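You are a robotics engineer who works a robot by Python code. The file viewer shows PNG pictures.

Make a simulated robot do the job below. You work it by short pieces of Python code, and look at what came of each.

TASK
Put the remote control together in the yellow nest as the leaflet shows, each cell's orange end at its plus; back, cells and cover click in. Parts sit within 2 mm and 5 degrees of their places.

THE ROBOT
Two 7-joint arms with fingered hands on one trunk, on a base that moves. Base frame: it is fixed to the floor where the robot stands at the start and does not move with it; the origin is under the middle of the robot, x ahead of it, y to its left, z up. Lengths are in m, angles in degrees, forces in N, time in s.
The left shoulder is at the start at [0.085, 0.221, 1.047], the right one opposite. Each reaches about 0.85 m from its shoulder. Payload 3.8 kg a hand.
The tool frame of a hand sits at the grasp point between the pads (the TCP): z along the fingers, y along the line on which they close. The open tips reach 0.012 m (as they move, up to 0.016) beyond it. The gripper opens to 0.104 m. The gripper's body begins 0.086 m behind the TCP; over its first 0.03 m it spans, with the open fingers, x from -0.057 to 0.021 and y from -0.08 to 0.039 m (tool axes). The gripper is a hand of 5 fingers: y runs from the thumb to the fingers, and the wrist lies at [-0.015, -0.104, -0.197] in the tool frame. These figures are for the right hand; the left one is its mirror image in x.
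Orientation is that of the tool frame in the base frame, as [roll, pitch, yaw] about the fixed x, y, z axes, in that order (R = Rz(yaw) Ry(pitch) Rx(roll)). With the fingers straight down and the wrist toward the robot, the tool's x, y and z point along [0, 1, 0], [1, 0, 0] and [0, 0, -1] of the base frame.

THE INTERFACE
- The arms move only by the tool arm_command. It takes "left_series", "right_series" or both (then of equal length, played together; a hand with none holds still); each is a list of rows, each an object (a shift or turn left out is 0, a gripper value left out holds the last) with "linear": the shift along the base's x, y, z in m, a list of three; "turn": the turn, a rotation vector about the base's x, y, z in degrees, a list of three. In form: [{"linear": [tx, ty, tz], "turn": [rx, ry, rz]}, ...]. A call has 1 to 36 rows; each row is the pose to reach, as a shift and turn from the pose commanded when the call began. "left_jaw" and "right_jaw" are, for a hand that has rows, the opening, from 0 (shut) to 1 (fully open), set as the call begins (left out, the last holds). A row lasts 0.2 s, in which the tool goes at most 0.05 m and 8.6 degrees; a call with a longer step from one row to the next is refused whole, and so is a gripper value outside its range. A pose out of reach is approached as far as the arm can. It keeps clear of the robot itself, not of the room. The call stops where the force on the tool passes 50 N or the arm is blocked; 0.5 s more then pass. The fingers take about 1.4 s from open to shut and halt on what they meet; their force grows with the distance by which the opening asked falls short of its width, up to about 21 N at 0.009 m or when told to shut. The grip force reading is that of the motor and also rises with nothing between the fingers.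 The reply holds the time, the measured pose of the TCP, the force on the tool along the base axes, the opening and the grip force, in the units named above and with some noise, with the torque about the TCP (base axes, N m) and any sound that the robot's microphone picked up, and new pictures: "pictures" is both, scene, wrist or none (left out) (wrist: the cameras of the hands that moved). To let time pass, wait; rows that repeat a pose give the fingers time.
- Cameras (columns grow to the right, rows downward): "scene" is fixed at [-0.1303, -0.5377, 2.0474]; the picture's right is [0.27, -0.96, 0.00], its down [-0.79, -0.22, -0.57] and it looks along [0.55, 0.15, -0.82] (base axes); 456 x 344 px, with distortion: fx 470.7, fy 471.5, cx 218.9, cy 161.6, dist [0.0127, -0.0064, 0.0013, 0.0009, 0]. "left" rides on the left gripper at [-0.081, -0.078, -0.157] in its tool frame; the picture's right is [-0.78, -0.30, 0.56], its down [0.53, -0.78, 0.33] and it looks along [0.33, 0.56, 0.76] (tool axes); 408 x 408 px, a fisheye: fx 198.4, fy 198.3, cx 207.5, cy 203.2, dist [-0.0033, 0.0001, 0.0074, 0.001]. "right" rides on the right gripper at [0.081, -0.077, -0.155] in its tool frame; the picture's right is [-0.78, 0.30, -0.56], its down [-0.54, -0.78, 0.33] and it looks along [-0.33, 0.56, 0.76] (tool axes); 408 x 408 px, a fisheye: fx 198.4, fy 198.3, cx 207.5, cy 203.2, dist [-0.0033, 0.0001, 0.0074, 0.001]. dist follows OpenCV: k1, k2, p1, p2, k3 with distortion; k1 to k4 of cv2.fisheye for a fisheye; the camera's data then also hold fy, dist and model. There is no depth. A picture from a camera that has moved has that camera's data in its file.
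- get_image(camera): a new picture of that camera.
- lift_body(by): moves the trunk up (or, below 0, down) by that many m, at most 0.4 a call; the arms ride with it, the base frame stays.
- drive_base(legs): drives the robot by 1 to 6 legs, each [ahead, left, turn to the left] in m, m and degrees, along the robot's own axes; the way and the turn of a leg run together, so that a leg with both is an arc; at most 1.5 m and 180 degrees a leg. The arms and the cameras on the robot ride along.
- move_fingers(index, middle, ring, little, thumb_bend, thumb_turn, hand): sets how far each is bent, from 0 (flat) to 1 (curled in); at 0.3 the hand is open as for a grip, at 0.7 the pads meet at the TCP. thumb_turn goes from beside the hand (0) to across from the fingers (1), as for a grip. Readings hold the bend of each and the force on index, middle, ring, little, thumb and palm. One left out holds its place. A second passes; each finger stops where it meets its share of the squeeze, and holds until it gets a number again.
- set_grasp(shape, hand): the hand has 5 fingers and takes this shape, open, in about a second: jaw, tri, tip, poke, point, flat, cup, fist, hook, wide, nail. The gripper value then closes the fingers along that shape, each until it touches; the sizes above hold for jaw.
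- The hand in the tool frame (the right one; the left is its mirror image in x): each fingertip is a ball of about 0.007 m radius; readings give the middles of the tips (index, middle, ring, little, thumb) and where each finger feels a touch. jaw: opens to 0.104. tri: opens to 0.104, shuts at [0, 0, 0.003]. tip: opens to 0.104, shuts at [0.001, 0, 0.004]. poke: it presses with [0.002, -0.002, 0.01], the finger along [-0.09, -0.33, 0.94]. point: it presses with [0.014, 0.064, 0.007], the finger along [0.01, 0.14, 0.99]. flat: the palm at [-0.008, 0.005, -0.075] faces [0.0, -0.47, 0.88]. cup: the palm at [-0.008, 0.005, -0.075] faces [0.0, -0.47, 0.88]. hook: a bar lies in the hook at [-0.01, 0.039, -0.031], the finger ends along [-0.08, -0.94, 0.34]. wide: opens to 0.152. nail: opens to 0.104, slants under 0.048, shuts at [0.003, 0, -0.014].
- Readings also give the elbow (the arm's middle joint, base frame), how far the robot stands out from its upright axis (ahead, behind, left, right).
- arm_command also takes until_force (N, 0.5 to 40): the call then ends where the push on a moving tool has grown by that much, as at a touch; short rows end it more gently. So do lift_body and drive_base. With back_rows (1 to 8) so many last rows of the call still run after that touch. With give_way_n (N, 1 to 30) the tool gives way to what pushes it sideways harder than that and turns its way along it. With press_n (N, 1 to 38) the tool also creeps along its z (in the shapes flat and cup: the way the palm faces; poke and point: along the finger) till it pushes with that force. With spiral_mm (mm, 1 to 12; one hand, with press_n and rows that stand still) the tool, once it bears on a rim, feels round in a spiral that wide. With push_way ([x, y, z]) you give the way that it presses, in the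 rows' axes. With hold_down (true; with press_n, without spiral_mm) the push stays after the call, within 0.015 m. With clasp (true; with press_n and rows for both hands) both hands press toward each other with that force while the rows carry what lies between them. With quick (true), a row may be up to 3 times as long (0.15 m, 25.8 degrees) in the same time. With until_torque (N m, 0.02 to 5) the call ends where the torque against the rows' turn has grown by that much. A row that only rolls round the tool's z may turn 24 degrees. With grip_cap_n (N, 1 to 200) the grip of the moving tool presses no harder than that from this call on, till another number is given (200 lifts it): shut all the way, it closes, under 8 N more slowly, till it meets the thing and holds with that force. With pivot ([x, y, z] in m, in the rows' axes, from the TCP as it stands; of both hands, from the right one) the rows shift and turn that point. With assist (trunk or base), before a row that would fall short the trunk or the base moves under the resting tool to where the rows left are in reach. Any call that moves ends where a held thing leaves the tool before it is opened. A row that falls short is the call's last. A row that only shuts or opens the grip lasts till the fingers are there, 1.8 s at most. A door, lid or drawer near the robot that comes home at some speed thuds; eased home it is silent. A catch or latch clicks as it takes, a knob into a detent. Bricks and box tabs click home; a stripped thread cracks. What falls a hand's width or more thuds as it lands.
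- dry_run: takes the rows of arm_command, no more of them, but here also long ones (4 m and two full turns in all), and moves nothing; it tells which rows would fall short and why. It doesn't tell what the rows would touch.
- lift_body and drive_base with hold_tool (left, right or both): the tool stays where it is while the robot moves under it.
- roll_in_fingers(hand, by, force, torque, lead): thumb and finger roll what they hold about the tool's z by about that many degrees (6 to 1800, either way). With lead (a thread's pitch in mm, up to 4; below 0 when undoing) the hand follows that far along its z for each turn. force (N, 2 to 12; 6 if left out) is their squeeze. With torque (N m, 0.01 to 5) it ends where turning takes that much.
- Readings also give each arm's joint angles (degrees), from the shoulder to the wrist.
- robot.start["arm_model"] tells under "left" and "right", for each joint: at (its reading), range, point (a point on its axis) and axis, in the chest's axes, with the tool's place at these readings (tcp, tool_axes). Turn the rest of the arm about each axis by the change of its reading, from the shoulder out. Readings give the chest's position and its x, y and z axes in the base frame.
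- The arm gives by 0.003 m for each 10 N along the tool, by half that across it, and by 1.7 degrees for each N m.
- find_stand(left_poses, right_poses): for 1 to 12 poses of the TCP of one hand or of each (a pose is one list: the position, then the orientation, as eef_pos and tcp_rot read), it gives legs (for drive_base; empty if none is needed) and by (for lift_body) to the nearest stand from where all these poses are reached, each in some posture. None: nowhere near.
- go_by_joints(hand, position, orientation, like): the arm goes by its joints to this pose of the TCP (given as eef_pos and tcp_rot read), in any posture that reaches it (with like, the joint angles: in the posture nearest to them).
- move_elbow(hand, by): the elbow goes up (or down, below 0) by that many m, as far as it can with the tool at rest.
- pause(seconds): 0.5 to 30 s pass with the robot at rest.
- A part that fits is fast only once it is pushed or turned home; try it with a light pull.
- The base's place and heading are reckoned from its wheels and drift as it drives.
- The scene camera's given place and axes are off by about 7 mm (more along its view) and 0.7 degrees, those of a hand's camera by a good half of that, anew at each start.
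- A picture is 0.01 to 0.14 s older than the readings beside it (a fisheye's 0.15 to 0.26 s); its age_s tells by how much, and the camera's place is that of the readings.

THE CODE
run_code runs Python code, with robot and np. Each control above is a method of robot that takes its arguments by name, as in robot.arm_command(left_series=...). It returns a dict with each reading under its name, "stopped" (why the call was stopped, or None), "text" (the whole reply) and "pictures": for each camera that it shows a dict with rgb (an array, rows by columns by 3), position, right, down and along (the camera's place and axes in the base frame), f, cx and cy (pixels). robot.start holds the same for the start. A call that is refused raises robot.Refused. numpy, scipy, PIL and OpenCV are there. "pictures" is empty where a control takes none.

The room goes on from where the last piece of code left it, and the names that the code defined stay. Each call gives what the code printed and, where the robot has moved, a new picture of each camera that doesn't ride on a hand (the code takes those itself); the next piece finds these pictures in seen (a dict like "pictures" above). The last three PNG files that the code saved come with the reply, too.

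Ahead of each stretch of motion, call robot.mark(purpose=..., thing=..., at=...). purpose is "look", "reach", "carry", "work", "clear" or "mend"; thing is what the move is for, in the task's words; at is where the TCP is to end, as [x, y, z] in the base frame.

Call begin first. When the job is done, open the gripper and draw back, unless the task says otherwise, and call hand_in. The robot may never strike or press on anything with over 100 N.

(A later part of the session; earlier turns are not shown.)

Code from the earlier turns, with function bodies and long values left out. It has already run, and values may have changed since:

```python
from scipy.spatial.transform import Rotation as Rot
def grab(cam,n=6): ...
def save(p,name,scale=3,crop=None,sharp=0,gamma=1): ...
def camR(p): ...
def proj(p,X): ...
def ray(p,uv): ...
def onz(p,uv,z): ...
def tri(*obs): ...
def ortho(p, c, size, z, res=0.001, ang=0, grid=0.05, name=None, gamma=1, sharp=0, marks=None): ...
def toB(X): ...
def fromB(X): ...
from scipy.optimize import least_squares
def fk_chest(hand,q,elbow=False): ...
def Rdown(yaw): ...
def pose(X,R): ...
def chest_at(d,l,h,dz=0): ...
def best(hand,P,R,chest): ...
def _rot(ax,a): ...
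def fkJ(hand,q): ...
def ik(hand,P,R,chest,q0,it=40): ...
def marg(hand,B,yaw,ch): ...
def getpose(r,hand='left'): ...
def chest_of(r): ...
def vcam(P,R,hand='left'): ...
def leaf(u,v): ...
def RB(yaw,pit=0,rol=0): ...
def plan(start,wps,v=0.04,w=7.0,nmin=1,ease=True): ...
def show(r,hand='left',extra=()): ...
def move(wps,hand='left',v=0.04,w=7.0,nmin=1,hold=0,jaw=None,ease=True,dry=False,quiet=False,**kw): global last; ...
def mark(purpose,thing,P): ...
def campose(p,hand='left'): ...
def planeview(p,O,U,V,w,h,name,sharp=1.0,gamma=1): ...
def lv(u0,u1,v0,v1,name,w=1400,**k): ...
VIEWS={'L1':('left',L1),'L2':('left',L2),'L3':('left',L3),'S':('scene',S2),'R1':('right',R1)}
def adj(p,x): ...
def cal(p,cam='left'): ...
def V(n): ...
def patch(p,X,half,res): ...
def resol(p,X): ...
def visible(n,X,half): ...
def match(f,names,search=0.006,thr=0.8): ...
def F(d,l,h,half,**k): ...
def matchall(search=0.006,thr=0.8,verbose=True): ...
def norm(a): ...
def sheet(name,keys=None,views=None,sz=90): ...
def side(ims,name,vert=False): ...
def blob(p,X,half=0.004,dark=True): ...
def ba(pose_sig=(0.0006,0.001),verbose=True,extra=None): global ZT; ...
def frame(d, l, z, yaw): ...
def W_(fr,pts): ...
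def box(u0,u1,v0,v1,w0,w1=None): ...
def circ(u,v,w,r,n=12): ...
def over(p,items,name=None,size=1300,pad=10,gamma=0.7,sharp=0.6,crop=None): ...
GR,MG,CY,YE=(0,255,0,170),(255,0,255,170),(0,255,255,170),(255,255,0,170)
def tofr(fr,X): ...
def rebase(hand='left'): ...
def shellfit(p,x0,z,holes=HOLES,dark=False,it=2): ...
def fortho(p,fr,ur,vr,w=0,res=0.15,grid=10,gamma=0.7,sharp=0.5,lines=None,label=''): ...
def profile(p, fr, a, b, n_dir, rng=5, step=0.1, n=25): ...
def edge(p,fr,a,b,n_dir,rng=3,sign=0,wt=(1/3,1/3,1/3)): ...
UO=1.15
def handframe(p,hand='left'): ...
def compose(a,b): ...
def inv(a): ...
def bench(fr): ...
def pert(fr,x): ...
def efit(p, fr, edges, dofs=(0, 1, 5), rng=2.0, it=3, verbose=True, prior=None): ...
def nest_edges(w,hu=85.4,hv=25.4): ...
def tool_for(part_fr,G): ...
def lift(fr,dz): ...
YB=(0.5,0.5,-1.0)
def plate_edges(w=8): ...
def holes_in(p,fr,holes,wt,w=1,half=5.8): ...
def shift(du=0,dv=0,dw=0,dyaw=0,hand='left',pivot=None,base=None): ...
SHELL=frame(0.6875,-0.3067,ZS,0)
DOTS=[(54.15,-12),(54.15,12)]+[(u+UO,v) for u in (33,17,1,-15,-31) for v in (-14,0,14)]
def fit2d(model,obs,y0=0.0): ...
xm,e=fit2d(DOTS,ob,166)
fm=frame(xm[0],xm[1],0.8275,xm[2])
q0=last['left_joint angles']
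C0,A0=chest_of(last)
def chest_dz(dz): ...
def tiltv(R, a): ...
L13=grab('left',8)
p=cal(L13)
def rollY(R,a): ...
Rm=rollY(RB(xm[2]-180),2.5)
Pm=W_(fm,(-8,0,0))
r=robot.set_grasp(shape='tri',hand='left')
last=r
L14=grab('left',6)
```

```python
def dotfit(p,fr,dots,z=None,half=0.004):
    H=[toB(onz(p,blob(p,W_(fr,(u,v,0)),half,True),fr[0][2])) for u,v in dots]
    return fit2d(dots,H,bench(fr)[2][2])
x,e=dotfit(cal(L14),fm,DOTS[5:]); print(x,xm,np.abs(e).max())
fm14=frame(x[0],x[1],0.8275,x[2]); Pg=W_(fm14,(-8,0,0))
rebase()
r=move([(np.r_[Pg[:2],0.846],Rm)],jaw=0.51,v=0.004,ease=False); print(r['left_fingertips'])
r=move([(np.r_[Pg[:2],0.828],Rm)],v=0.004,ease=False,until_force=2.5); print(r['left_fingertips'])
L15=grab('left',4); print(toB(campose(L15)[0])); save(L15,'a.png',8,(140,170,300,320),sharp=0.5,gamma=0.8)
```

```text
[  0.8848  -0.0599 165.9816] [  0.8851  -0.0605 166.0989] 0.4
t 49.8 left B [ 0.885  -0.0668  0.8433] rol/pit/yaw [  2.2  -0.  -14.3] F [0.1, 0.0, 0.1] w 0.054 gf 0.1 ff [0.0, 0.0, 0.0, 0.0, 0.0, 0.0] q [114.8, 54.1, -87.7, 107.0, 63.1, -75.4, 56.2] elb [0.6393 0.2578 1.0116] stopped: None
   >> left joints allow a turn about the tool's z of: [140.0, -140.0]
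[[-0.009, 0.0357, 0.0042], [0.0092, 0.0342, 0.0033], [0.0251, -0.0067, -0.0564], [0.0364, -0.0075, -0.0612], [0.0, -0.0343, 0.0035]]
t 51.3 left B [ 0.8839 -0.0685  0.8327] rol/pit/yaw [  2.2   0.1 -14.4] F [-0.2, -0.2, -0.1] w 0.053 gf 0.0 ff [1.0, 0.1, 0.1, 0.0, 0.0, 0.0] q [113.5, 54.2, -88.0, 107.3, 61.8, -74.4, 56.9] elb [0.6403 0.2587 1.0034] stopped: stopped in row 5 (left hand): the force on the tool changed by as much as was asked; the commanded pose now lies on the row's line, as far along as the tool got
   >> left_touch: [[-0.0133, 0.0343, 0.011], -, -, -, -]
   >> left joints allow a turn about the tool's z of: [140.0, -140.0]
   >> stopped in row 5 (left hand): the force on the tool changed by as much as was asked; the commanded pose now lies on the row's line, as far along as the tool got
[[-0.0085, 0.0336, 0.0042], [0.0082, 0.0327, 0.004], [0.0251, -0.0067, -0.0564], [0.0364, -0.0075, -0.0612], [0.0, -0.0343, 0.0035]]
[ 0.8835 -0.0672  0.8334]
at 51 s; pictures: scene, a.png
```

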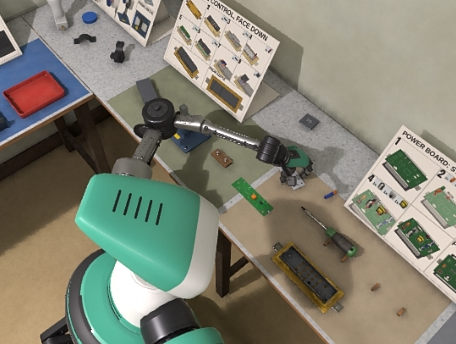

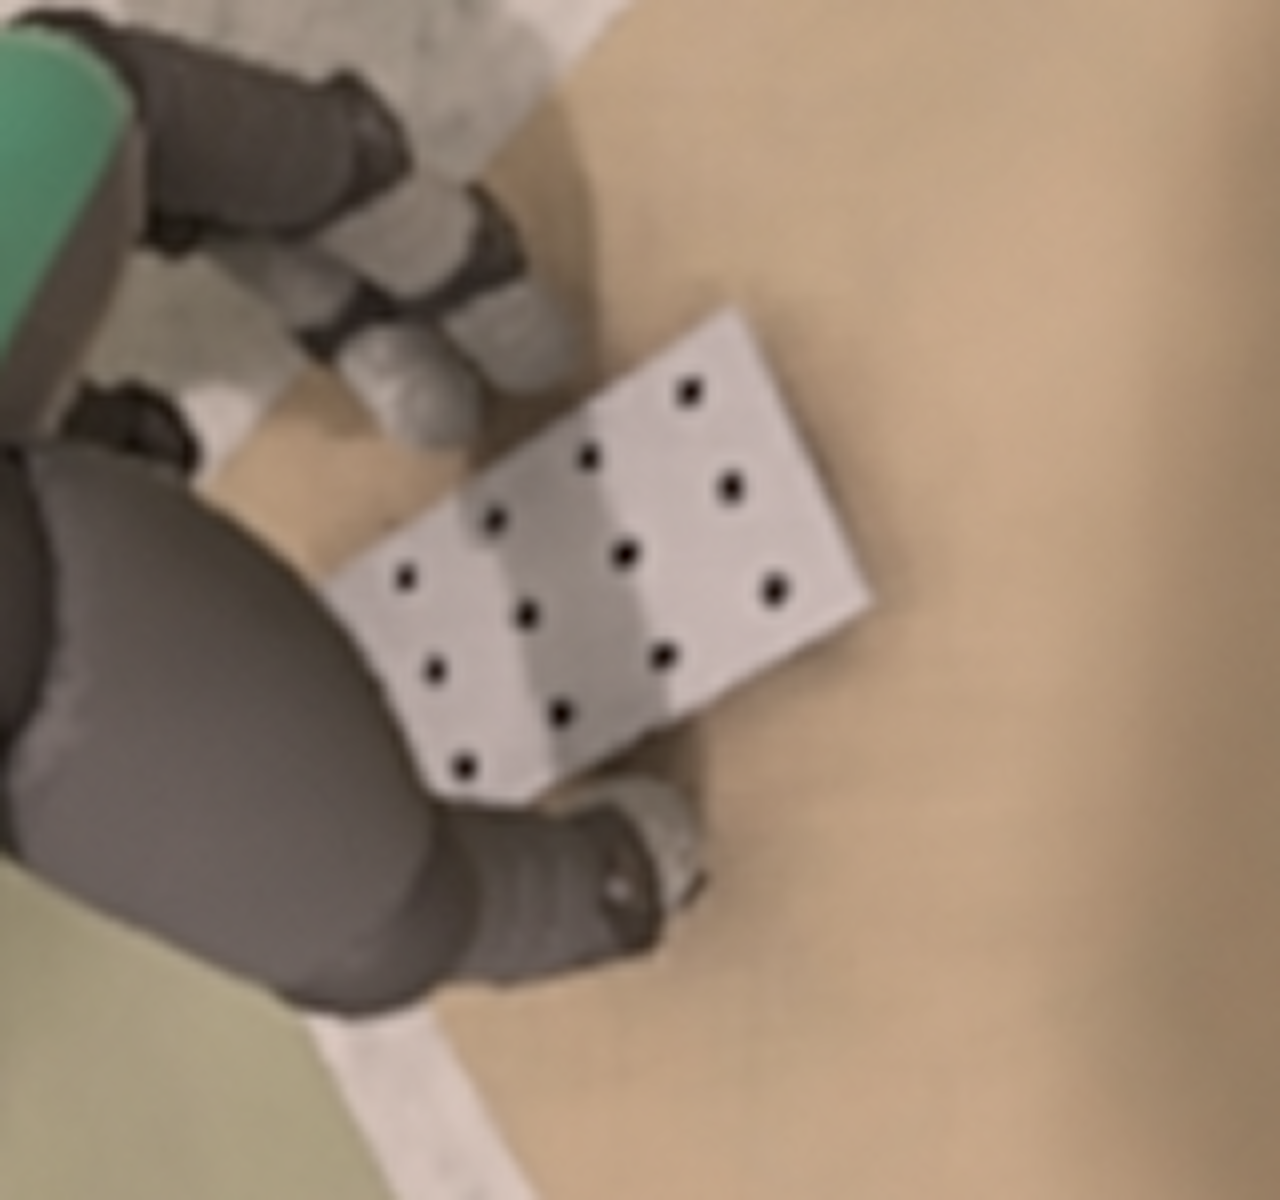

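```python
r=move([shift(0,0,0.0)],jaw=0,grip_cap_n=5,hold=3); print(r['left_fingertips'])
mark('carry','key mat',fromB((0.6875,-0.30,0.853)))
r=move([shift(0,0,8),shift(0,0,30)],v=0.01,hold=1); print(r['left_fingertips'])
L16=grab('left',6); H16=handframe(L16); save(L16,'a.png',8,(140,170,300,320),sharp=0.5,gamma=0.8)
```

```text
t 53.1 left B [ 0.8832 -0.0675  0.834 ] rol/pit/yaw [  2.3  -0.1 -14.3] F [-0.3, 0.0, 3.5] w 0.0343 gf 5.0 ff [1.9, 1.6, 0.0, 0.0, 3.8, 0.0] q [113.6, 54.1, -87.9, 107.2, 62.0, -74.6, 56.7] elb [0.6403 0.2587 1.0034] stopped: None
   >> left_touch: [[-0.0089, 0.0204, 0.0074], [0.0094, 0.0203, 0.0078], -, -, [-0.0002, -0.0225, 0.0073]]
   >> left joints allow a turn about the tool's z of: [140.0, -140.0]
[[-0.007, 0.024, 0.0037], [0.0087, 0.0223, 0.0044], [0.0247, -0.0077, -0.0626], [0.0364, -0.0079, -0.0668], [0.0006, -0.0253, 0.0032]]
t 54.5 left B [ 0.8848 -0.0688  0.8635] rol/pit/yaw [  2.1  -0.  -14.3] F [0.1, 0.2, -0.5] w 0.0295 gf 4.5 ff [0.3, 1.5, 0.0, 0.0, 1.7, 0.0] q [115.7, 53.5, -85.6, 106.2, 64.7, -77.6, 54.9] elb [0.6381 0.2548 1.0159] stopped: None
   >> left_touch: [-, [0.0044, 0.0195, 0.0107], -, -, [0.0049, -0.022, 0.011]]
   >> left joints allow a turn about the tool's z of: [140.0, -130.0]
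[[-0.0081, 0.0189, 0.0035], [0.0086, 0.022, 0.0046], [0.025, -0.0048, -0.064], [0.037, -0.0056, -0.0689], [-0.0013, -0.0213, 0.003]]
at 55 s; pictures: scene, a.png
```

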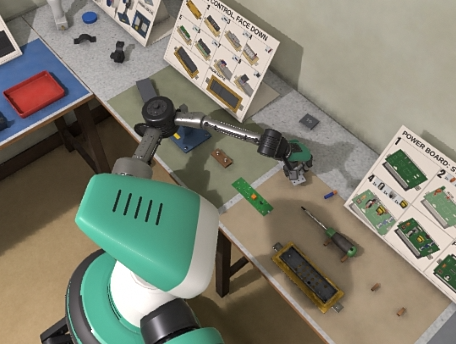

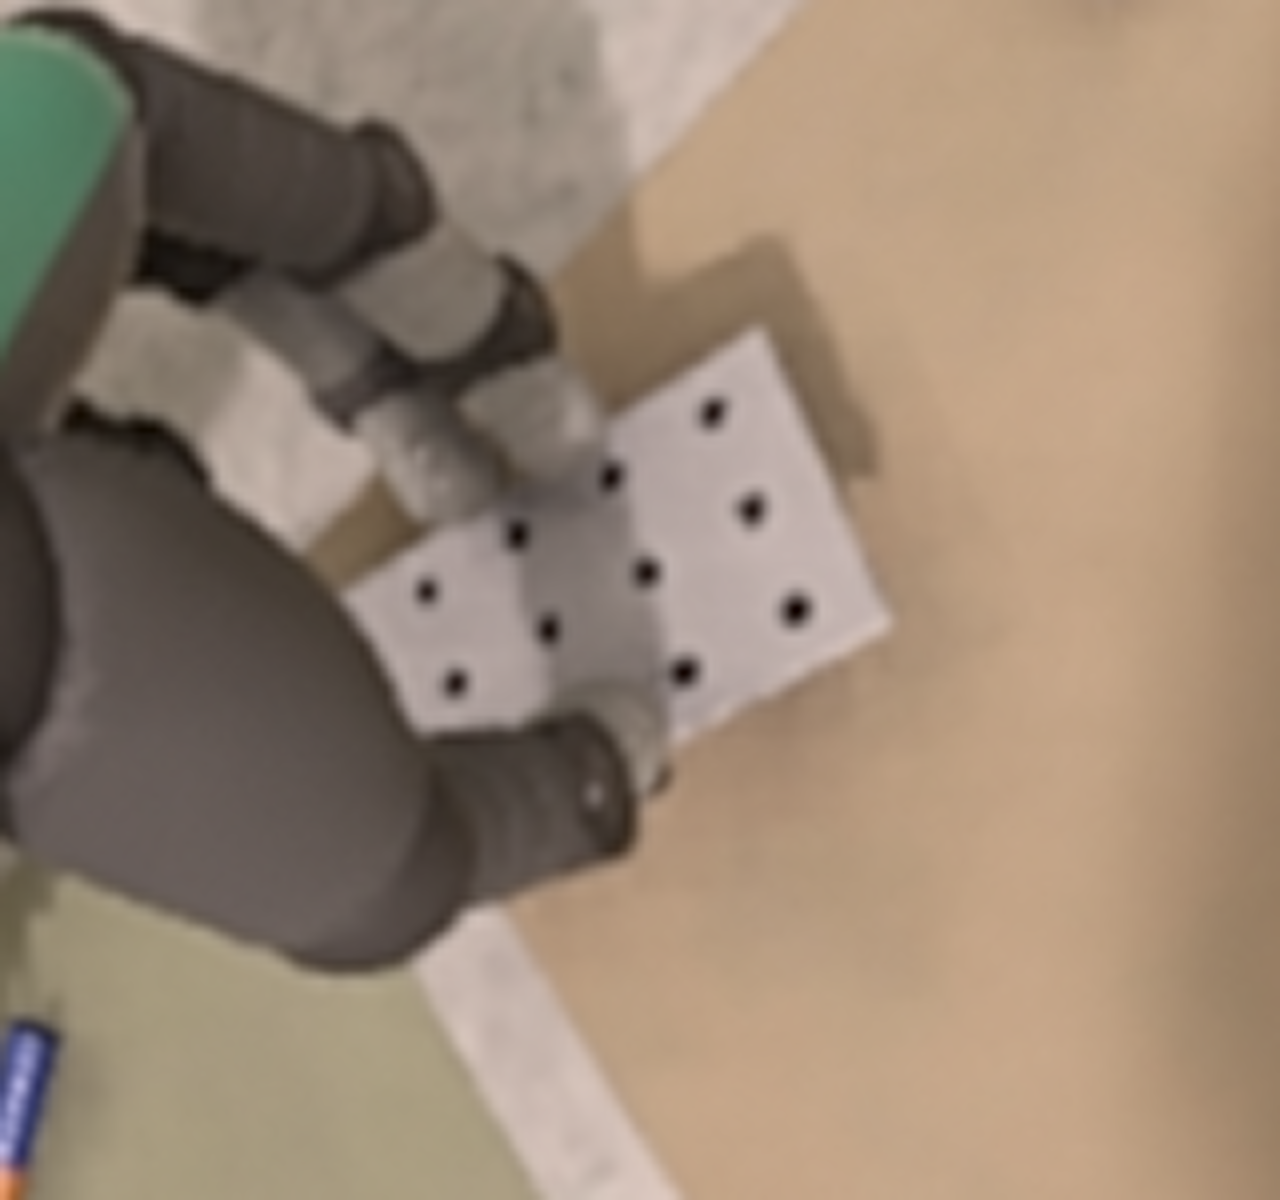

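```python
def pnp(p,fr,pts,half=0.004,dark=True,dofs=range(6),it=2,prior=None):
    dofs=list(dofs)
    for _ in range(it):
        uv=np.array([blob(p,W_(fr,q),half,dark) for q in pts])
        def f(x):
            y=np.zeros(6); y[dofs]=x; return np.r_[(proj(p,W_(pert(fr,y),pts))-uv).ravel(),(0.1*x/np.array(prior) if prior else 1e-4*x)]
        s=least_squares(f,np.zeros(len(dofs))); y=np.zeros(6); y[dofs]=s.x; fr=pert(fr,y)
    sd=0.1*np.sqrt(np.diag(np.linalg.inv(s.jac.T@s.jac)))
    print('pnp rms',round(float(np.sqrt(np.mean(s.fun[:2*len(pts)]**2))),3),'sd',sd.round(2)); return fr
MD=[(u+UO,v,0) for u in (17,1,-15,-31) for v in (-14,0,14) if not (v==14 and u>0)]
fm16=pnp(cal(L16),lift(fm14,0.0265),MD); print(bench(fm16)); G16=compose(inv(H16),fm16); print(G16[0]*1000)
r=robot.pause(seconds=1.0); last=r; show(r); print(r['left_fingertips'])
L17=grab('left',6); H17=handframe(L17)
fm17=pnp(cal(L17),compose(H17,G16),MD); print(bench(fm17)); G17=compose(inv(H17),fm17); print(G17[0]*1000)
```

```text
pnp rms 0.316 sd [0.24 0.2  0.45 0.38 0.3  0.12]
(array([ 0.8838, -0.0606,  0.8542]), 'tilt about u,v; yaw', array([ -1.31,   0.12, 164.9 ]))
[ 7.2717 -2.2499  9.6592]
t 55.5 left B [ 0.8849 -0.0688  0.8633] rol/pit/yaw [  2.1  -0.  -14.4] F [-0.1, 0.1, 0.4] w 0.0295 gf 4.7 ff [0.3, 1.5, 0.0, 0.0, 1.6, 0.0] q [115.7, 53.5, -85.6, 106.2, 64.7, -77.6, 54.9] elb [0.6381 0.2548 1.0159] stopped: None
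   >> left_touch: [-, [0.0045, 0.0191, 0.0106], -, -, [0.0046, -0.0225, 0.0101]]
[[-0.0081, 0.0189, 0.0035], [0.0086, 0.022, 0.0046], [0.025, -0.0048, -0.064], [0.037, -0.0056, -0.0689], [-0.0013, -0.0213, 0.003]]
pnp rms 0.327 sd [0.24 0.21 0.45 0.37 0.29 0.12]
(array([ 0.8837, -0.0607,  0.8544]), 'tilt about u,v; yaw', array([ -1.03,   0.25, 164.81]))
[ 7.1276 -2.3798  9.3301]
at 56 s; pictures: scene
```

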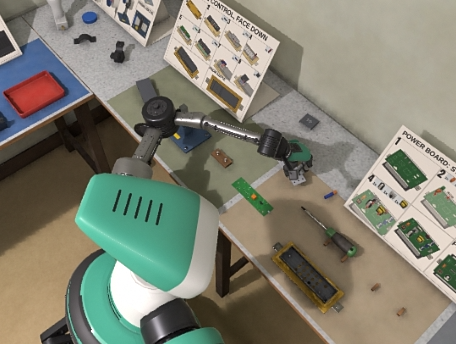

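```python
def pnp(p,fr,pts,half=0.0035,dark=True,dofs=range(6),it=2,prior=None):
    dofs=list(dofs)
    for _ in range(it):
        uv=np.array([blob(p,W_(fr,q),half,dark) for q in pts])
        def f(x):
            y=np.zeros(6); y[dofs]=x; return np.r_[(proj(p,W_(pert(fr,y),pts))-uv).ravel(),(0.1*x/np.array(prior) if prior else 1e-4*x)]
        s=least_squares(f,np.zeros(len(dofs)),loss='cauchy',f_scale=0.15); y=np.zeros(6); y[dofs]=s.x; fr=pert(fr,y)
    sd=0.1*np.sqrt(np.diag(np.linalg.pinv(s.jac.T@s.jac)))
    print('pnp res',np.linalg.norm(s.fun[:2*len(pts)].reshape(-1,2),axis=1).round(2),'sd',sd.round(2)); return fr
fm17=pnp(cal(L17),fm17,MD); print(bench(fm17)); G17=compose(inv(H17),fm17); print(G17[0]*1000)
def tiltfr(fr,a,about=(0,0,0)):
    c=W_(fr,about); Rr=Rot.from_rotvec(fr[1][:,1]*np.radians(a)).as_matrix(); return c+Rr@(fr[0]-c),Rr@fr[1]
MT=tiltfr(lift(SHELL,0.024),2.5); tg=tool_for(MT,G17); print(toB(tg[0]),toB(tg[1][:,2]))
rebase()
wm=[(fromB((0.85,-0.08,0.88)),rollY(RB(-35),2)),(fromB((0.77,-0.15,0.885)),rollY(RB(-90),1)),(fromB((0.705,-0.25,0.882)),RB(-150)),(tg[0]+[0,0,0.006],tg[1]),tg]
move(wm,v=0.025,w=6.5,dry=True)
```

```text
pnp res [0.07 0.01 0.88 0.21 0.48 0.36 0.41 0.09 0.1  0.13] sd [0.32 0.28 0.63 0.73 0.43 0.17]
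(array([ 0.8839, -0.0604,  0.8538]), 'tilt about u,v; yaw', array([ -0.54,  -0.63, 165.34]))
[ 7.4232 -2.2536  9.9809]
[ 0.6851 -0.2994  0.8657] [ 0.0099  0.0157 -0.9997]
28 every row is in reach
left fingertips at the last pose, as now bent (base frame): [[0.379, -0.621, 0.86], [0.367, -0.633, 0.86], [0.379, -0.662, 0.928], [0.373, -0.673, 0.933], [0.408, -0.649, 0.863]]
at 56 s; pictures: scene
```

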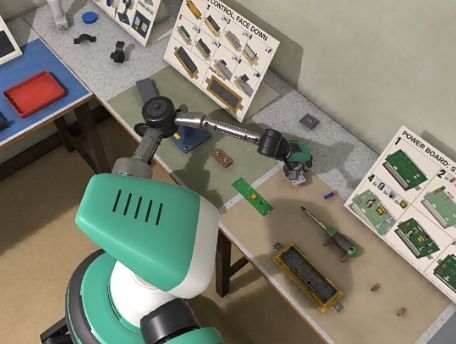

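```python
r=move(wm,v=0.025,w=6.5,hold=2); print(r['left_fingertips'])
L18=grab('left',8); H18=handframe(L18); VIEWS['L18']=('left',L18); save(L18,'a.png',3,sharp=0.5,gamma=0.8)
fm18=compose(H18,G17); print(bench(fm18))
over(cal(L18),[(fm18,box(-40,64,-21.2,21.2,0),GR),(SHELL,box(-85,85,-25,25,10)+box(-82.5,82.5,-22.4,22.4,10)+circ(-68,0,10,1.5)+circ(54.2,-12,10,1.5),MG)],'b.png',size=1500);
```

```text
t 61.6 left B [ 0.685  -0.2983  0.8636] rol/pit/yaw [  -0.8   -0.1 -179.3] F [0.2, -0.3, -0.5] w 0.0295 gf 4.5 ff [0.3, 1.4, 0.1, 0.0, 1.7, 0.1] q [113.0, -2.0, -81.5, 54.7, 124.5, -107.9, -98.2] elb [ 0.6599 -0.0147  1.0146] stopped: None
   >> left_touch: [-, [0.0039, 0.0186, 0.0118], -, -, [0.0051, -0.023, 0.0113]]
   >> left joints allow a turn about the tool's z of: [40.0, -270.0]
[[-0.0081, 0.0189, 0.0035], [0.0086, 0.022, 0.0046], [0.025, -0.0048, -0.064], [0.037, -0.0056, -0.0689], [-0.0013, -0.0213, 0.003]]
(array([ 0.6875, -0.3065,  0.8542]), 'tilt about u,v; yaw', array([-0.39,  2.29,  0.27]))
at 62 s; pictures: scene, a.png, b.png
```

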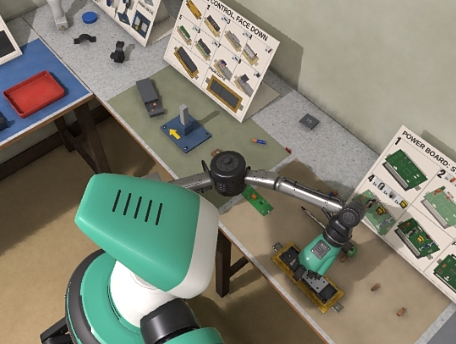

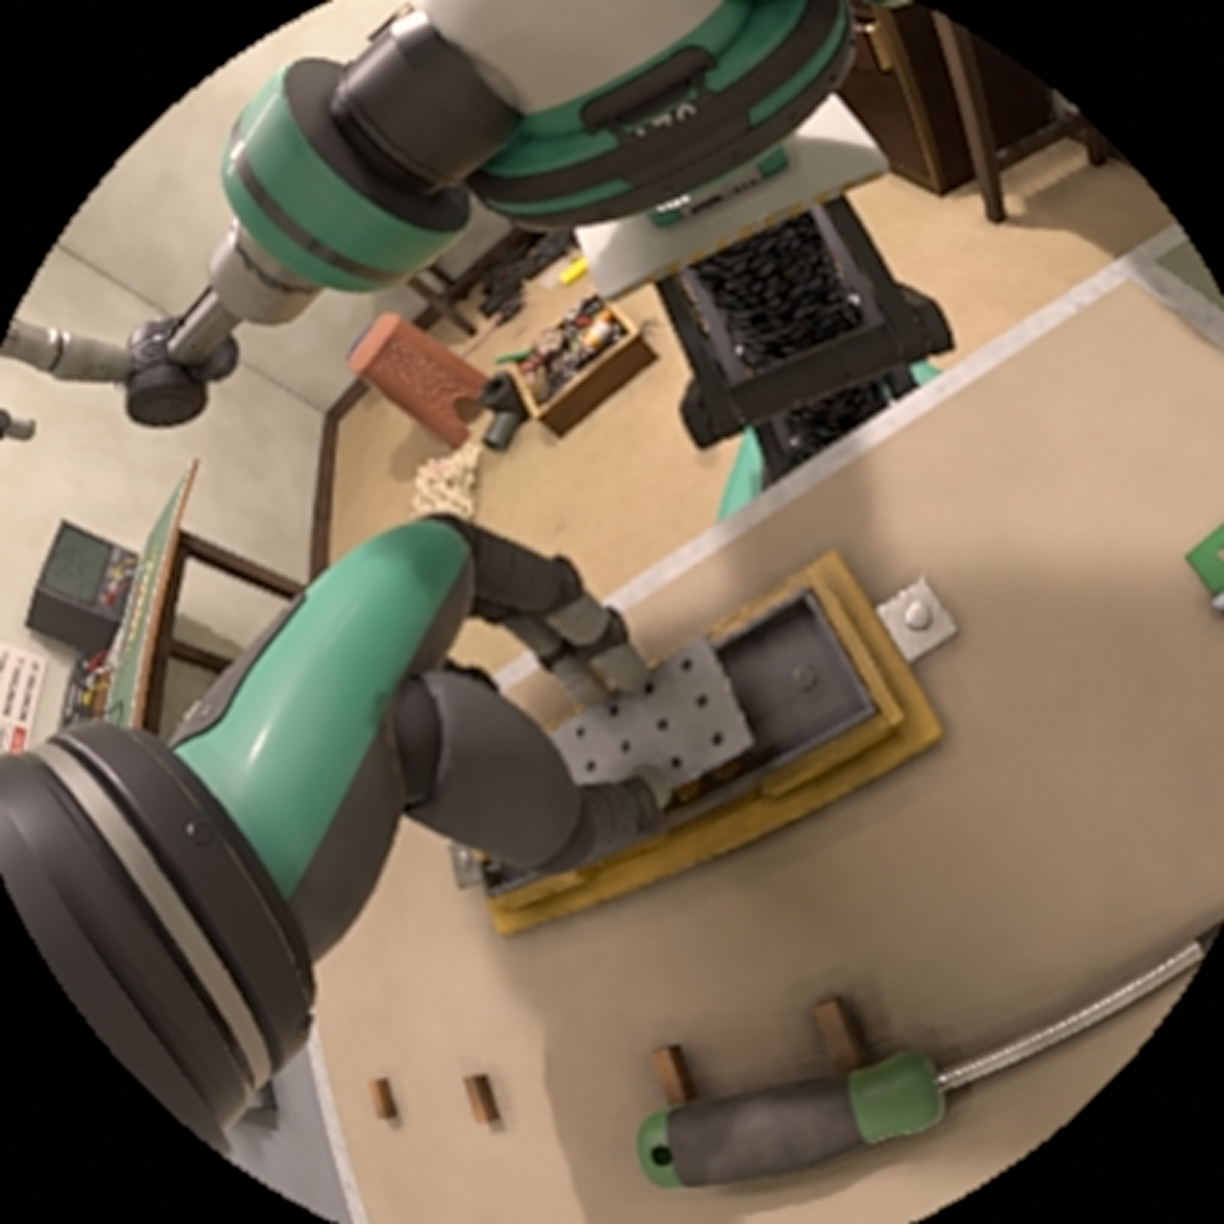

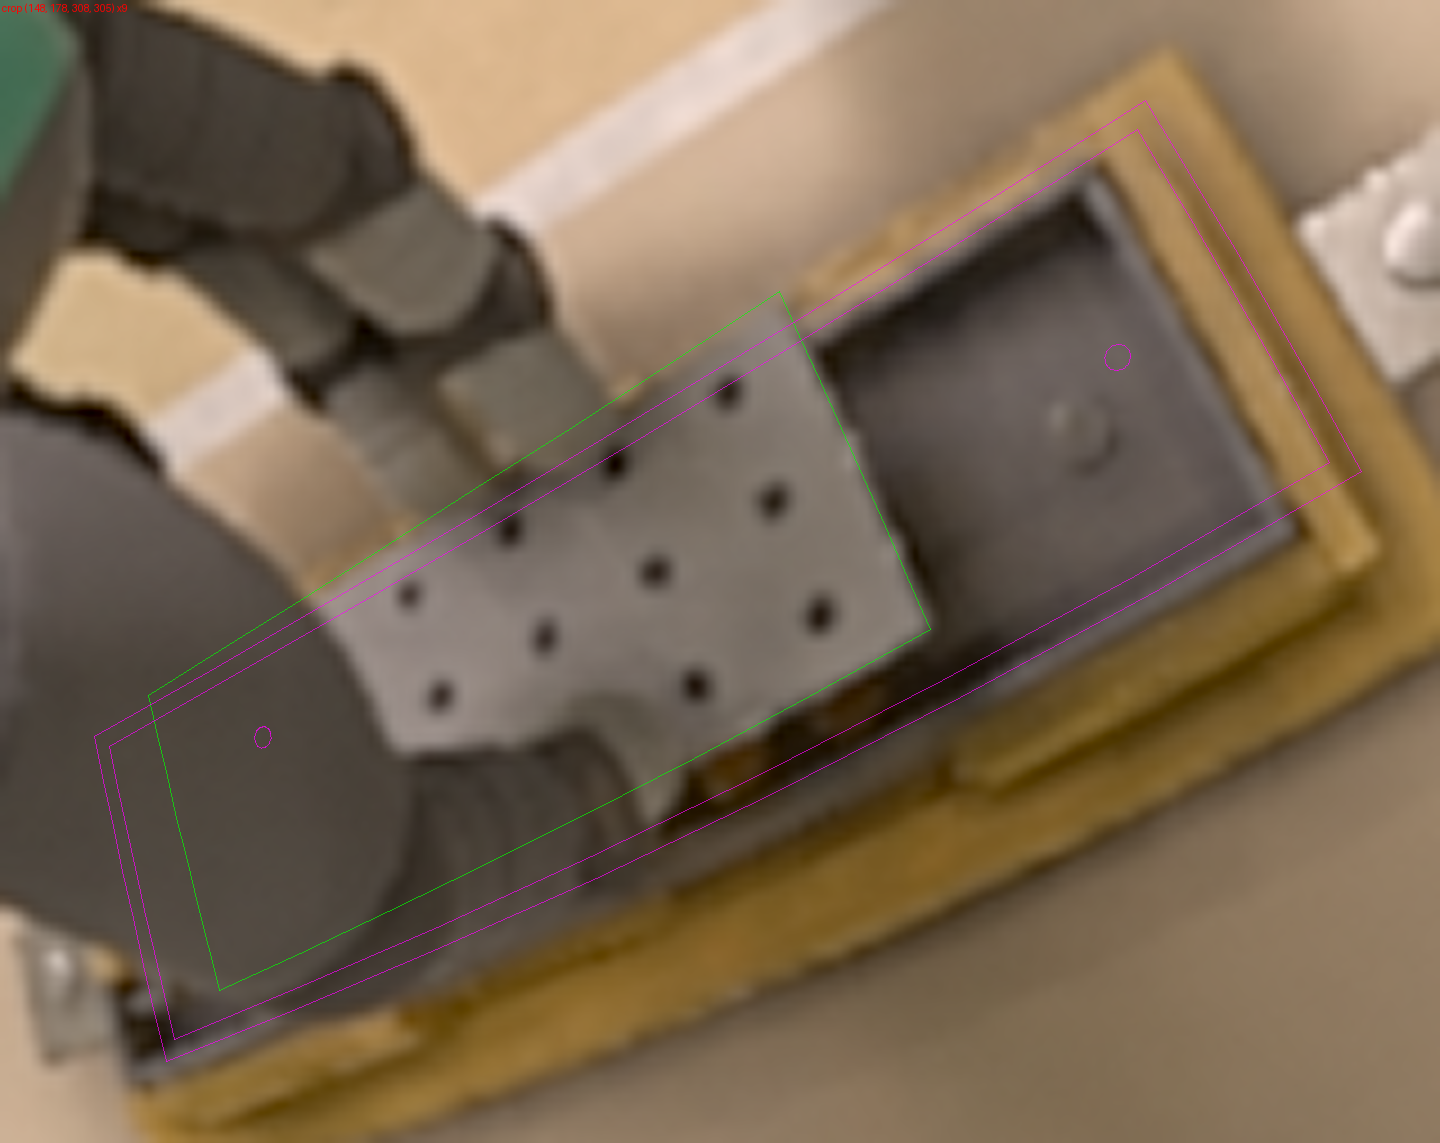

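```python
p=cal(L18)
S0_=pert(SHELL,(6.5,3.5,0,0,0,0)); print(tofr(S0_,p['position']).round())
side([fortho(p,S0_,(-105,105),(-42,42),10,0.145,5,gamma=0.6,lines=box(-85,85,-25,25,0)),fortho(p,S0_,(-105,105),(-42,42),7.7,0.145,5,gamma=0.6,lines=box(-85.4,85.4,-25.4,25.4,0)+box(-90.4,90.4,-30.4,30.4,0))],'a.png',True)
fm18=pnp(p,fm18,MD); print(bench(fm18)); G18=compose(inv(H18),fm18); print(G18[0]*1000)
Rr=grab('right',6); Ss=grab('scene',8)
a=fortho(cal(Ss,'scene'),SHELL,(-120,120),(-50,50),15,0.2,10,gamma=0.6); b=fortho(cal(Rr,'right'),SHELL,(-120,120),(-50,50),15,0.2,10,gamma=0.6); side([a,b],'c.png',True)
```

```text
[-93.  71. 191.]
pnp res [0.1  0.12 1.04 0.17 0.34 0.09 0.28 0.04 0.11 0.07] sd [0.35 0.34 0.68 0.53 0.41 0.21]
(array([ 0.6877, -0.3065,  0.8544]), 'tilt about u,v; yaw', array([0.01, 3.03, 0.13]))
[ 7.3915 -2.4184  9.7215]
at 62 s; pictures: a.png, c.png
```

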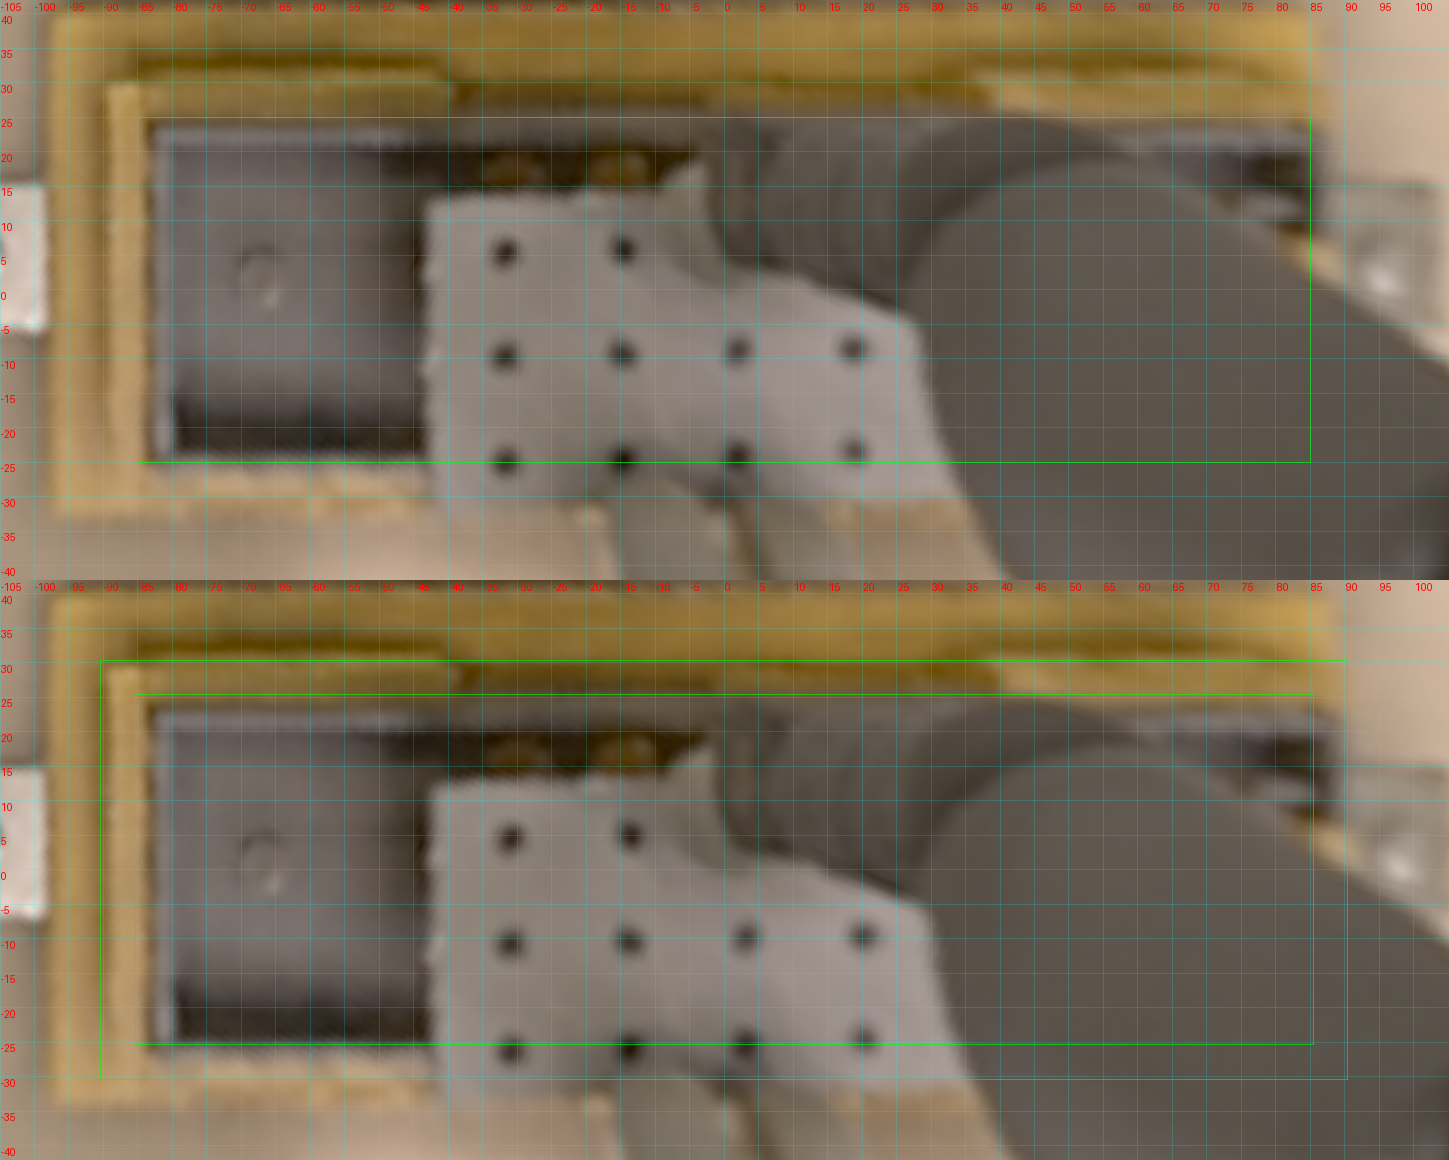

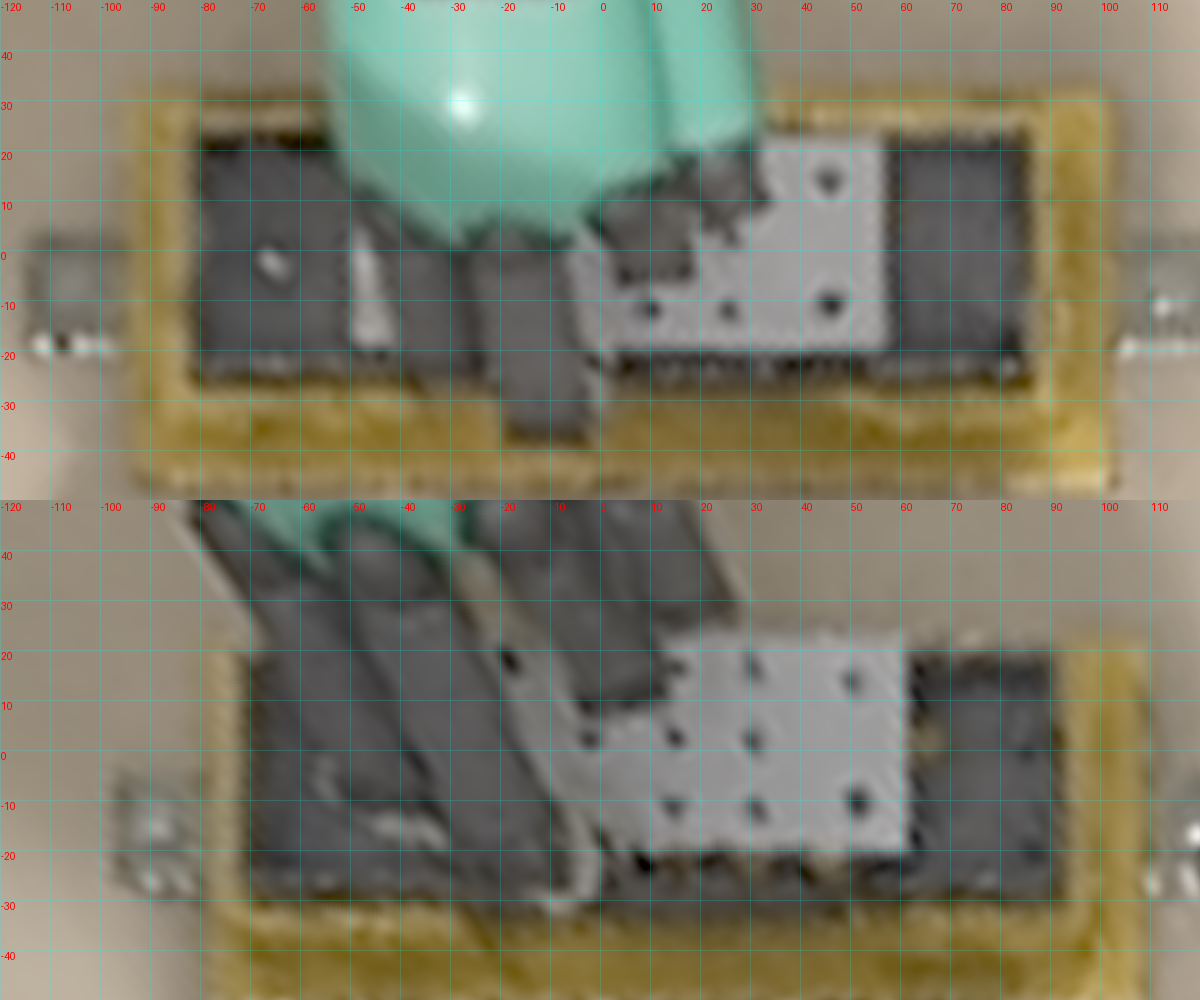

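```python
GY=(1/3,1/3,1/3)
# in SHELL frame: wall top w=7.7, plate top w=-4, bench w=-10
E18=[((-85.4,-20,7.7),(-85.4,20,7.7),(-1,0,0),1,YB),((-90.4,-20,7.7),(-90.4,25,7.7),(-1,0,0),-1,GY),
((-80,25.4,7.7),(-50,25.4,7.7),(0,1,0),1,YB),((58,25.4,7.7),(82,25.4,7.7),(0,1,0),1,YB),
((-98.5,-30,-4),(-98.5,-16,-4),(-1,0,0),-1,YB),((-98.5,16,-4),(-98.5,34,-4),(-1,0,0),-1,YB),
((-90,39.3,-10),(-50,39.3,-10),(0,1,0),-1,YB),((-30,39.3,-10),(20,39.3,-10),(0,1,0),-1,YB),((40,39.3,-10),(90,39.3,-10),(0,1,0),-1,YB),
((-78,-22.4,10),(-48,-22.4,10),(0,-1,0),1,GY),((-78,22.4,10),(-52,22.4,10),(0,1,0),1,GY),((66,22.4,10),(80,22.4,10),(0,1,0),1,GY),((-40,26.5,7.7),(-40,29.5,7.7),(-1,0,0),1,GY),((40,26.5,7.7),(40,29.5,7.7),(1,0,0),1,GY),((98.5,20,-4),(98.5,35,-4),(1,0,0),-1,YB)]
g13=efit(V('L13'),SHELL,[((-85.4,-20,7.7),(-85.4,10,7.7),(-1,0,0),1,YB),((85.4,12,7.7),(85.4,22,7.7),(1,0,0),1,YB),((-80,-25.4,7.7),(-50,-25.4,7.7),(0,-1,0),1,YB),((50,-25.4,7.7),(80,-25.4,7.7),(0,-1,0),1,YB),((-78,-22.4,10),(-48,-22.4,10),(0,-1,0),1,GY),((48,-22.4,10),(78,-22.4,10),(0,-1,0),1,GY),((-60,22.4,10),(-40,22.4,10),(0,1,0),1,GY),((48,22.4,10),(78,22.4,10),(0,1,0),1,GY),((-98.5,-35,-4),(-98.5,-16,-4),(-1,0,0),-1,YB),((98.5,16,-4),(98.5,34,-4),(1,0,0),-1,YB),((-30,39.3,-4),(20,39.3,-4),(0,1,0),-1,YB),((-30,-39.3,-4),(20,-39.3,-4),(0,-1,0),-1,YB)],dofs=(0,1,2,5)); print(tofr(SHELL,g13[0]),bench(g13))
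for dofs in ((0,1,5),(0,1,2,5)):
    g=efit(p,pert(S0_,(1,-0.5,0,0,0,0)),E18,dofs=dofs); print(tofr(SHELL,g[0]),bench(g),'mat in shell',tofr(g,fm18[0]),tofr(g,W_(fm18,(54.15,-12,0))))
```

```text
res [0.54, 0.25, -0.07, 0.22, -0.17, -0.28, 0.16, 0.18, -0.57, -0.25, -0.43, 0.93] str [17.0, 20.1, 19.2, 18.3, 17.8, 24.8, 10.8, 16.8, -11.5, -14.9, -13.7, -15.1]
[ 0.1881 -0.1661  2.2821] (array([ 0.6873, -0.3069,  0.8339]), 'tilt about u,v; yaw', array([ 0.  ,  0.  , -0.02]))
res [-0.95, -0.35, -0.11, 0.35, 0.86, 0.94, 0.1, 0.07, -0.05, 0.31, 0.19, -0.25, -0.06, -1.05, 1.06] str [16.7, -20.4, 10.7, 13.3, -12.7, -15.9, -11.6, -9.8, -10.1, 22.7, 11.3, 15.5, 5.7, 9.1, -4.7]
[7.614  1.8791 0.    ] (array([ 0.6894, -0.3143,  0.8316]), 'tilt about u,v; yaw', array([ 0.  ,  0.  , -0.09])) mat in shell [-7.8331 -1.7327 22.8238] [ 46.283  -13.517   19.9563]
res [-1.15, -0.65, -0.07, 0.36, 0.57, 0.54, -0.06, 0.01, -0.13, -0.01, 0.13, -0.14, -0.08, -1.6, 0.23] str [16.8, -20.4, 10.8, 13.4, -12.8, -16.0, -11.6, -9.9, -10.1, 23.6, 11.0, 15.9, 5.9, 9.2, -4.7]
[7.3321 2.1524 1.1143] (array([ 0.6897, -0.314 ,  0.8327]), 'tilt about u,v; yaw', array([ 0. ,  0. , -0.1])) mat in shell [-7.5503 -2.0076 21.7095] [ 46.569  -13.7773  18.842 ]
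at 62 s; pictures: none, as the robot has not moved
```

```python
r=move([shift(8.4,1.85,-2,-0.2,pivot=fm18[0]),shift(8.4,1.85,-6,-0.2,pivot=fm18[0])],v=0.004,ease=False,hold=3)
E18=[(tuple(np.array(E[0])*[99.2/98.5 if abs(E[0][0])==98.5 else 1,1,1]),tuple(np.array(E[1])*[99.2/98.5 if abs(E[1][0])==98.5 else 1,1,1]),*E[2:]) for E in E18]
SH180=pert(SHELL,(8.0,1.9,0,0,0,-0.1))
def matcheck():
    L=grab('left',8); H=handframe(L); p=cal(L)
    f=pnp(p,compose(H,G18),MD); print('in hand',compose(inv(H),f)[0]*1000,bench(f))
    g=efit(p,SH180,E18,dofs=(0,1,2,5),prior=(9,9,1,9)); print('shell',tofr(SHELL,g[0]),bench(g),'\nmat in shell',tofr(g,f[0]),'hole',tofr(g,W_(f,(54.15,-12,0))))
    a=fortho(p,g,(-105,105),(-42,42),10,0.145,5,gamma=0.6,lines=box(-85,85,-25,25,0))
    return L,f,g,a
L19,f,g,a=matcheck()
Ss=grab('scene',8); b=fortho(cal(Ss,'scene'),SHELL,(-105,105),(-42,42),12,0.145,10,gamma=0.6); side([a,b],'a.png',True)
```

```text
t 63.1 left B [ 0.6873 -0.3084  0.8581] rol/pit/yaw [  -0.8   -0.2 -179.3] F [0.4, -1.6, -0.9] w 0.0295 gf 4.8 ff [0.3, 1.5, 0.0, 0.0, 1.7, 0.0] q [114.5, -4.3, -85.6, 50.8, 127.2, -106.7, -101.0] elb [ 0.654  -0.0262  1.0208] stopped: None
   >> left_touch: [-, [0.0042, 0.0188, 0.0111], -, -, [0.005, -0.0228, 0.0111]]
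   >> left joints allow a turn about the tool's z of: [20.0, -260.0]
pnp res [0.08 0.14 1.05 0.15 0.36 0.09 0.28 0.05 0.07 0.06] sd [0.36 0.35 0.7  0.51 0.41 0.19]
in hand [ 7.4538 -2.3471  9.8709] (array([ 0.6897, -0.3147,  0.8492]), 'tilt about u,v; yaw', array([0.21, 2.93, 0.21]))
res [-0.81, -0.21, -0.03, 0.64, 0.08, 0.21, 0.07, 0.01, -0.25, 0.24, 0.27, -0.16, 0.09, -3.01, 0.23] str [18.9, -21.4, 11.5, 11.6, -14.1, -17.3, -12.4, -11.5, -10.0, 23.5, 8.9, 14.3, 14.1, -0.4, -5.9]
shell [6.2915 1.9536 1.4095] (array([ 0.6895, -0.313 ,  0.833 ]), 'tilt about u,v; yaw', array([ 0.  ,  0.  , -0.01])) 
mat in shell [ 1.7422  0.2807 16.2034] hole [ 55.8579 -11.4927  13.3888]
at 63 s; pictures: scene, a.png
```

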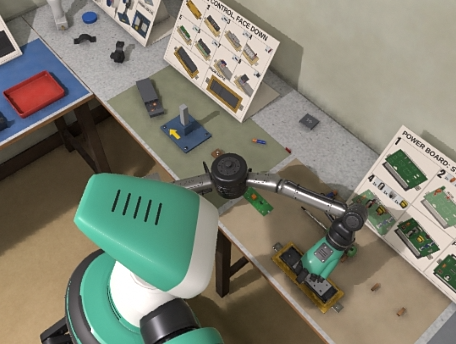

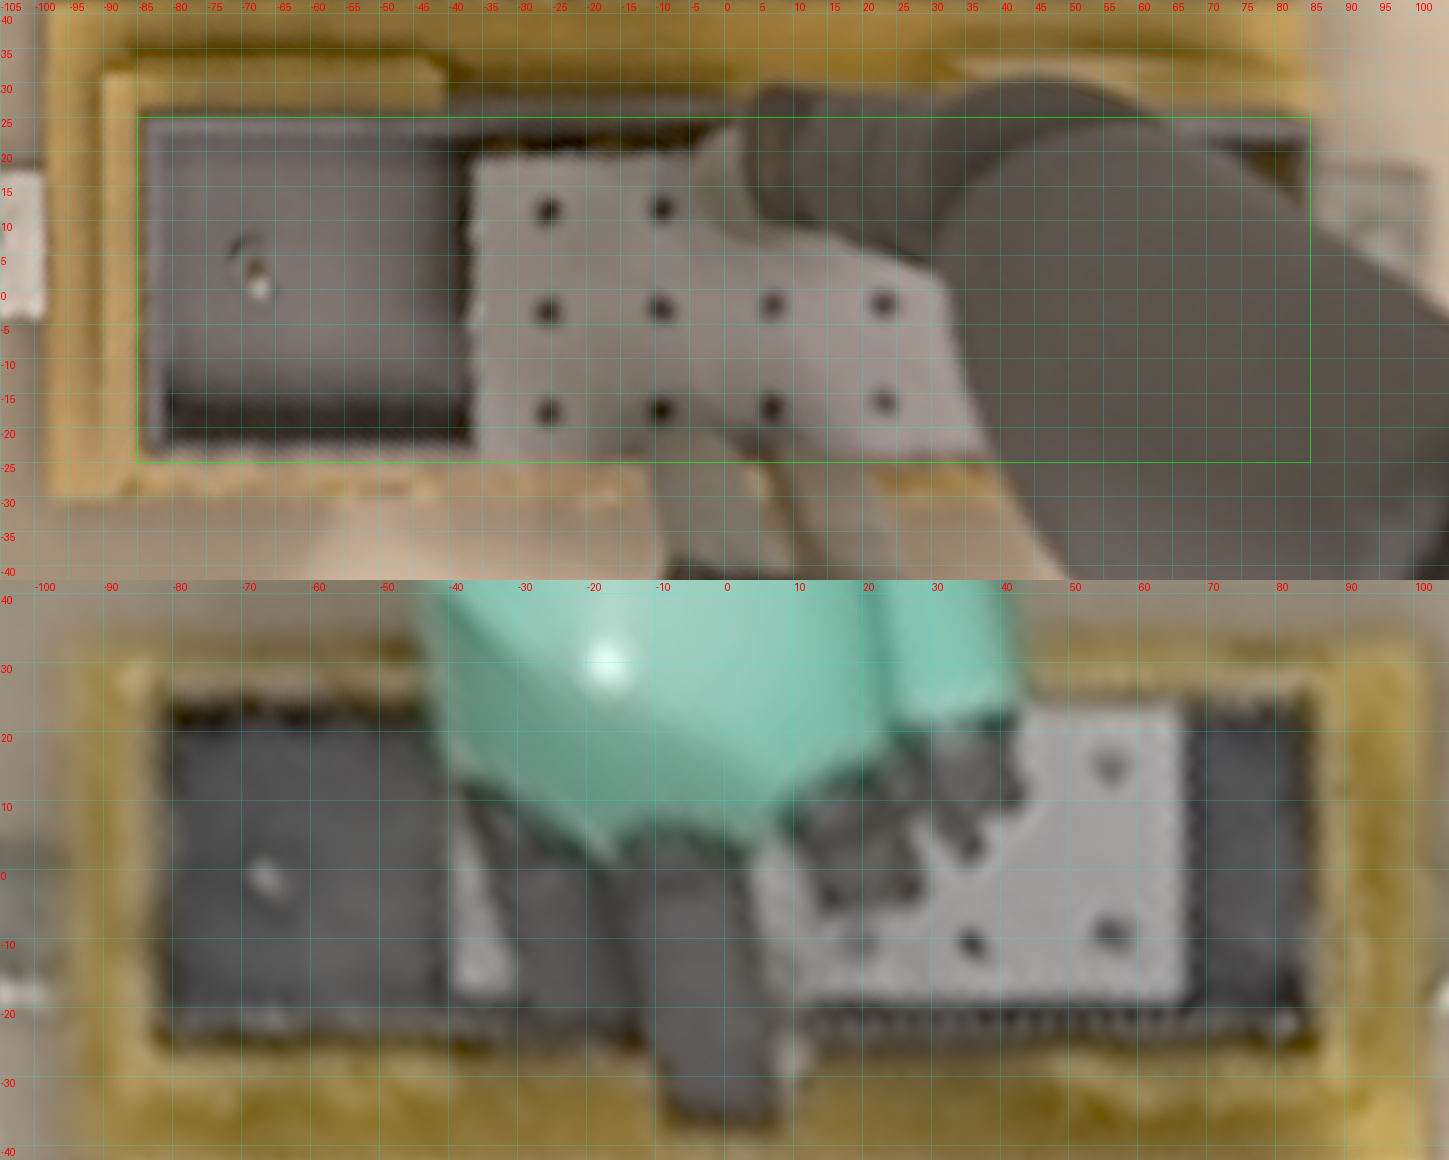

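```python
r=move([shift(-1.0,-0.45,-0.5,-0.3,pivot=f[0]),shift(-1.0,-0.45,-5.0,-0.3,pivot=f[0])],v=0.0012,ease=False,until_force=2.5,hold=2)
L20,f,g,a=matcheck()
Ss=grab('scene',8); b=fortho(cal(Ss,'scene'),SHELL,(-105,105),(-42,42),10,0.145,10,gamma=0.6); side([a,b],'a.png',True)
```

```text
t 64.7 left B [ 0.6867 -0.3065  0.8545] rol/pit/yaw [  -0.8   -0.3 -179.9] F [0.9, -0.6, -0.1] w 0.0295 gf 4.6 ff [0.2, 1.4, 0.0, 0.0, 1.6, 0.0] q [114.1, -4.1, -85.6, 51.3, 126.8, -106.7, -101.4] elb [ 0.654  -0.0244  1.0193] stopped: None
   >> left_touch: [-, [0.0038, 0.0193, 0.0106], -, -, [0.0053, -0.0234, 0.0113]]
   >> left joints allow a turn about the tool's z of: [30.0, -270.0]
pnp res [0.09 0.1  1.13 0.17 0.34 0.12 0.31 0.04 0.09 0.07] sd [0.35 0.33 0.68 0.52 0.42 0.2 ]
in hand [ 7.5117 -2.3071  9.9231] (array([ 0.6888, -0.3129,  0.8466]), 'tilt about u,v; yaw', array([-0.15,  2.94, -0.3 ]))
res [-0.76, -0.36, 0.2, 0.33, 0.13, 0.14, -0.02, 0.0, -0.08, 0.57, 0.2, -0.26, 0.18, -3.07, 0.23] str [18.7, -21.4, 13.3, 12.3, -14.4, -17.8, -11.9, -11.3, -10.1, 22.8, 10.5, 18.0, 13.6, -0.0, -5.2]
shell [5.7697 1.0937 2.3053] (array([ 0.6886, -0.3125,  0.8339]), 'tilt about u,v; yaw', array([ 0.  ,  0.  , -0.07])) 
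mat in shell [ 0.426   0.2508 12.6829] hole [ 54.4493 -11.9495   9.9372]
at 65 s; pictures: scene, a.png
```

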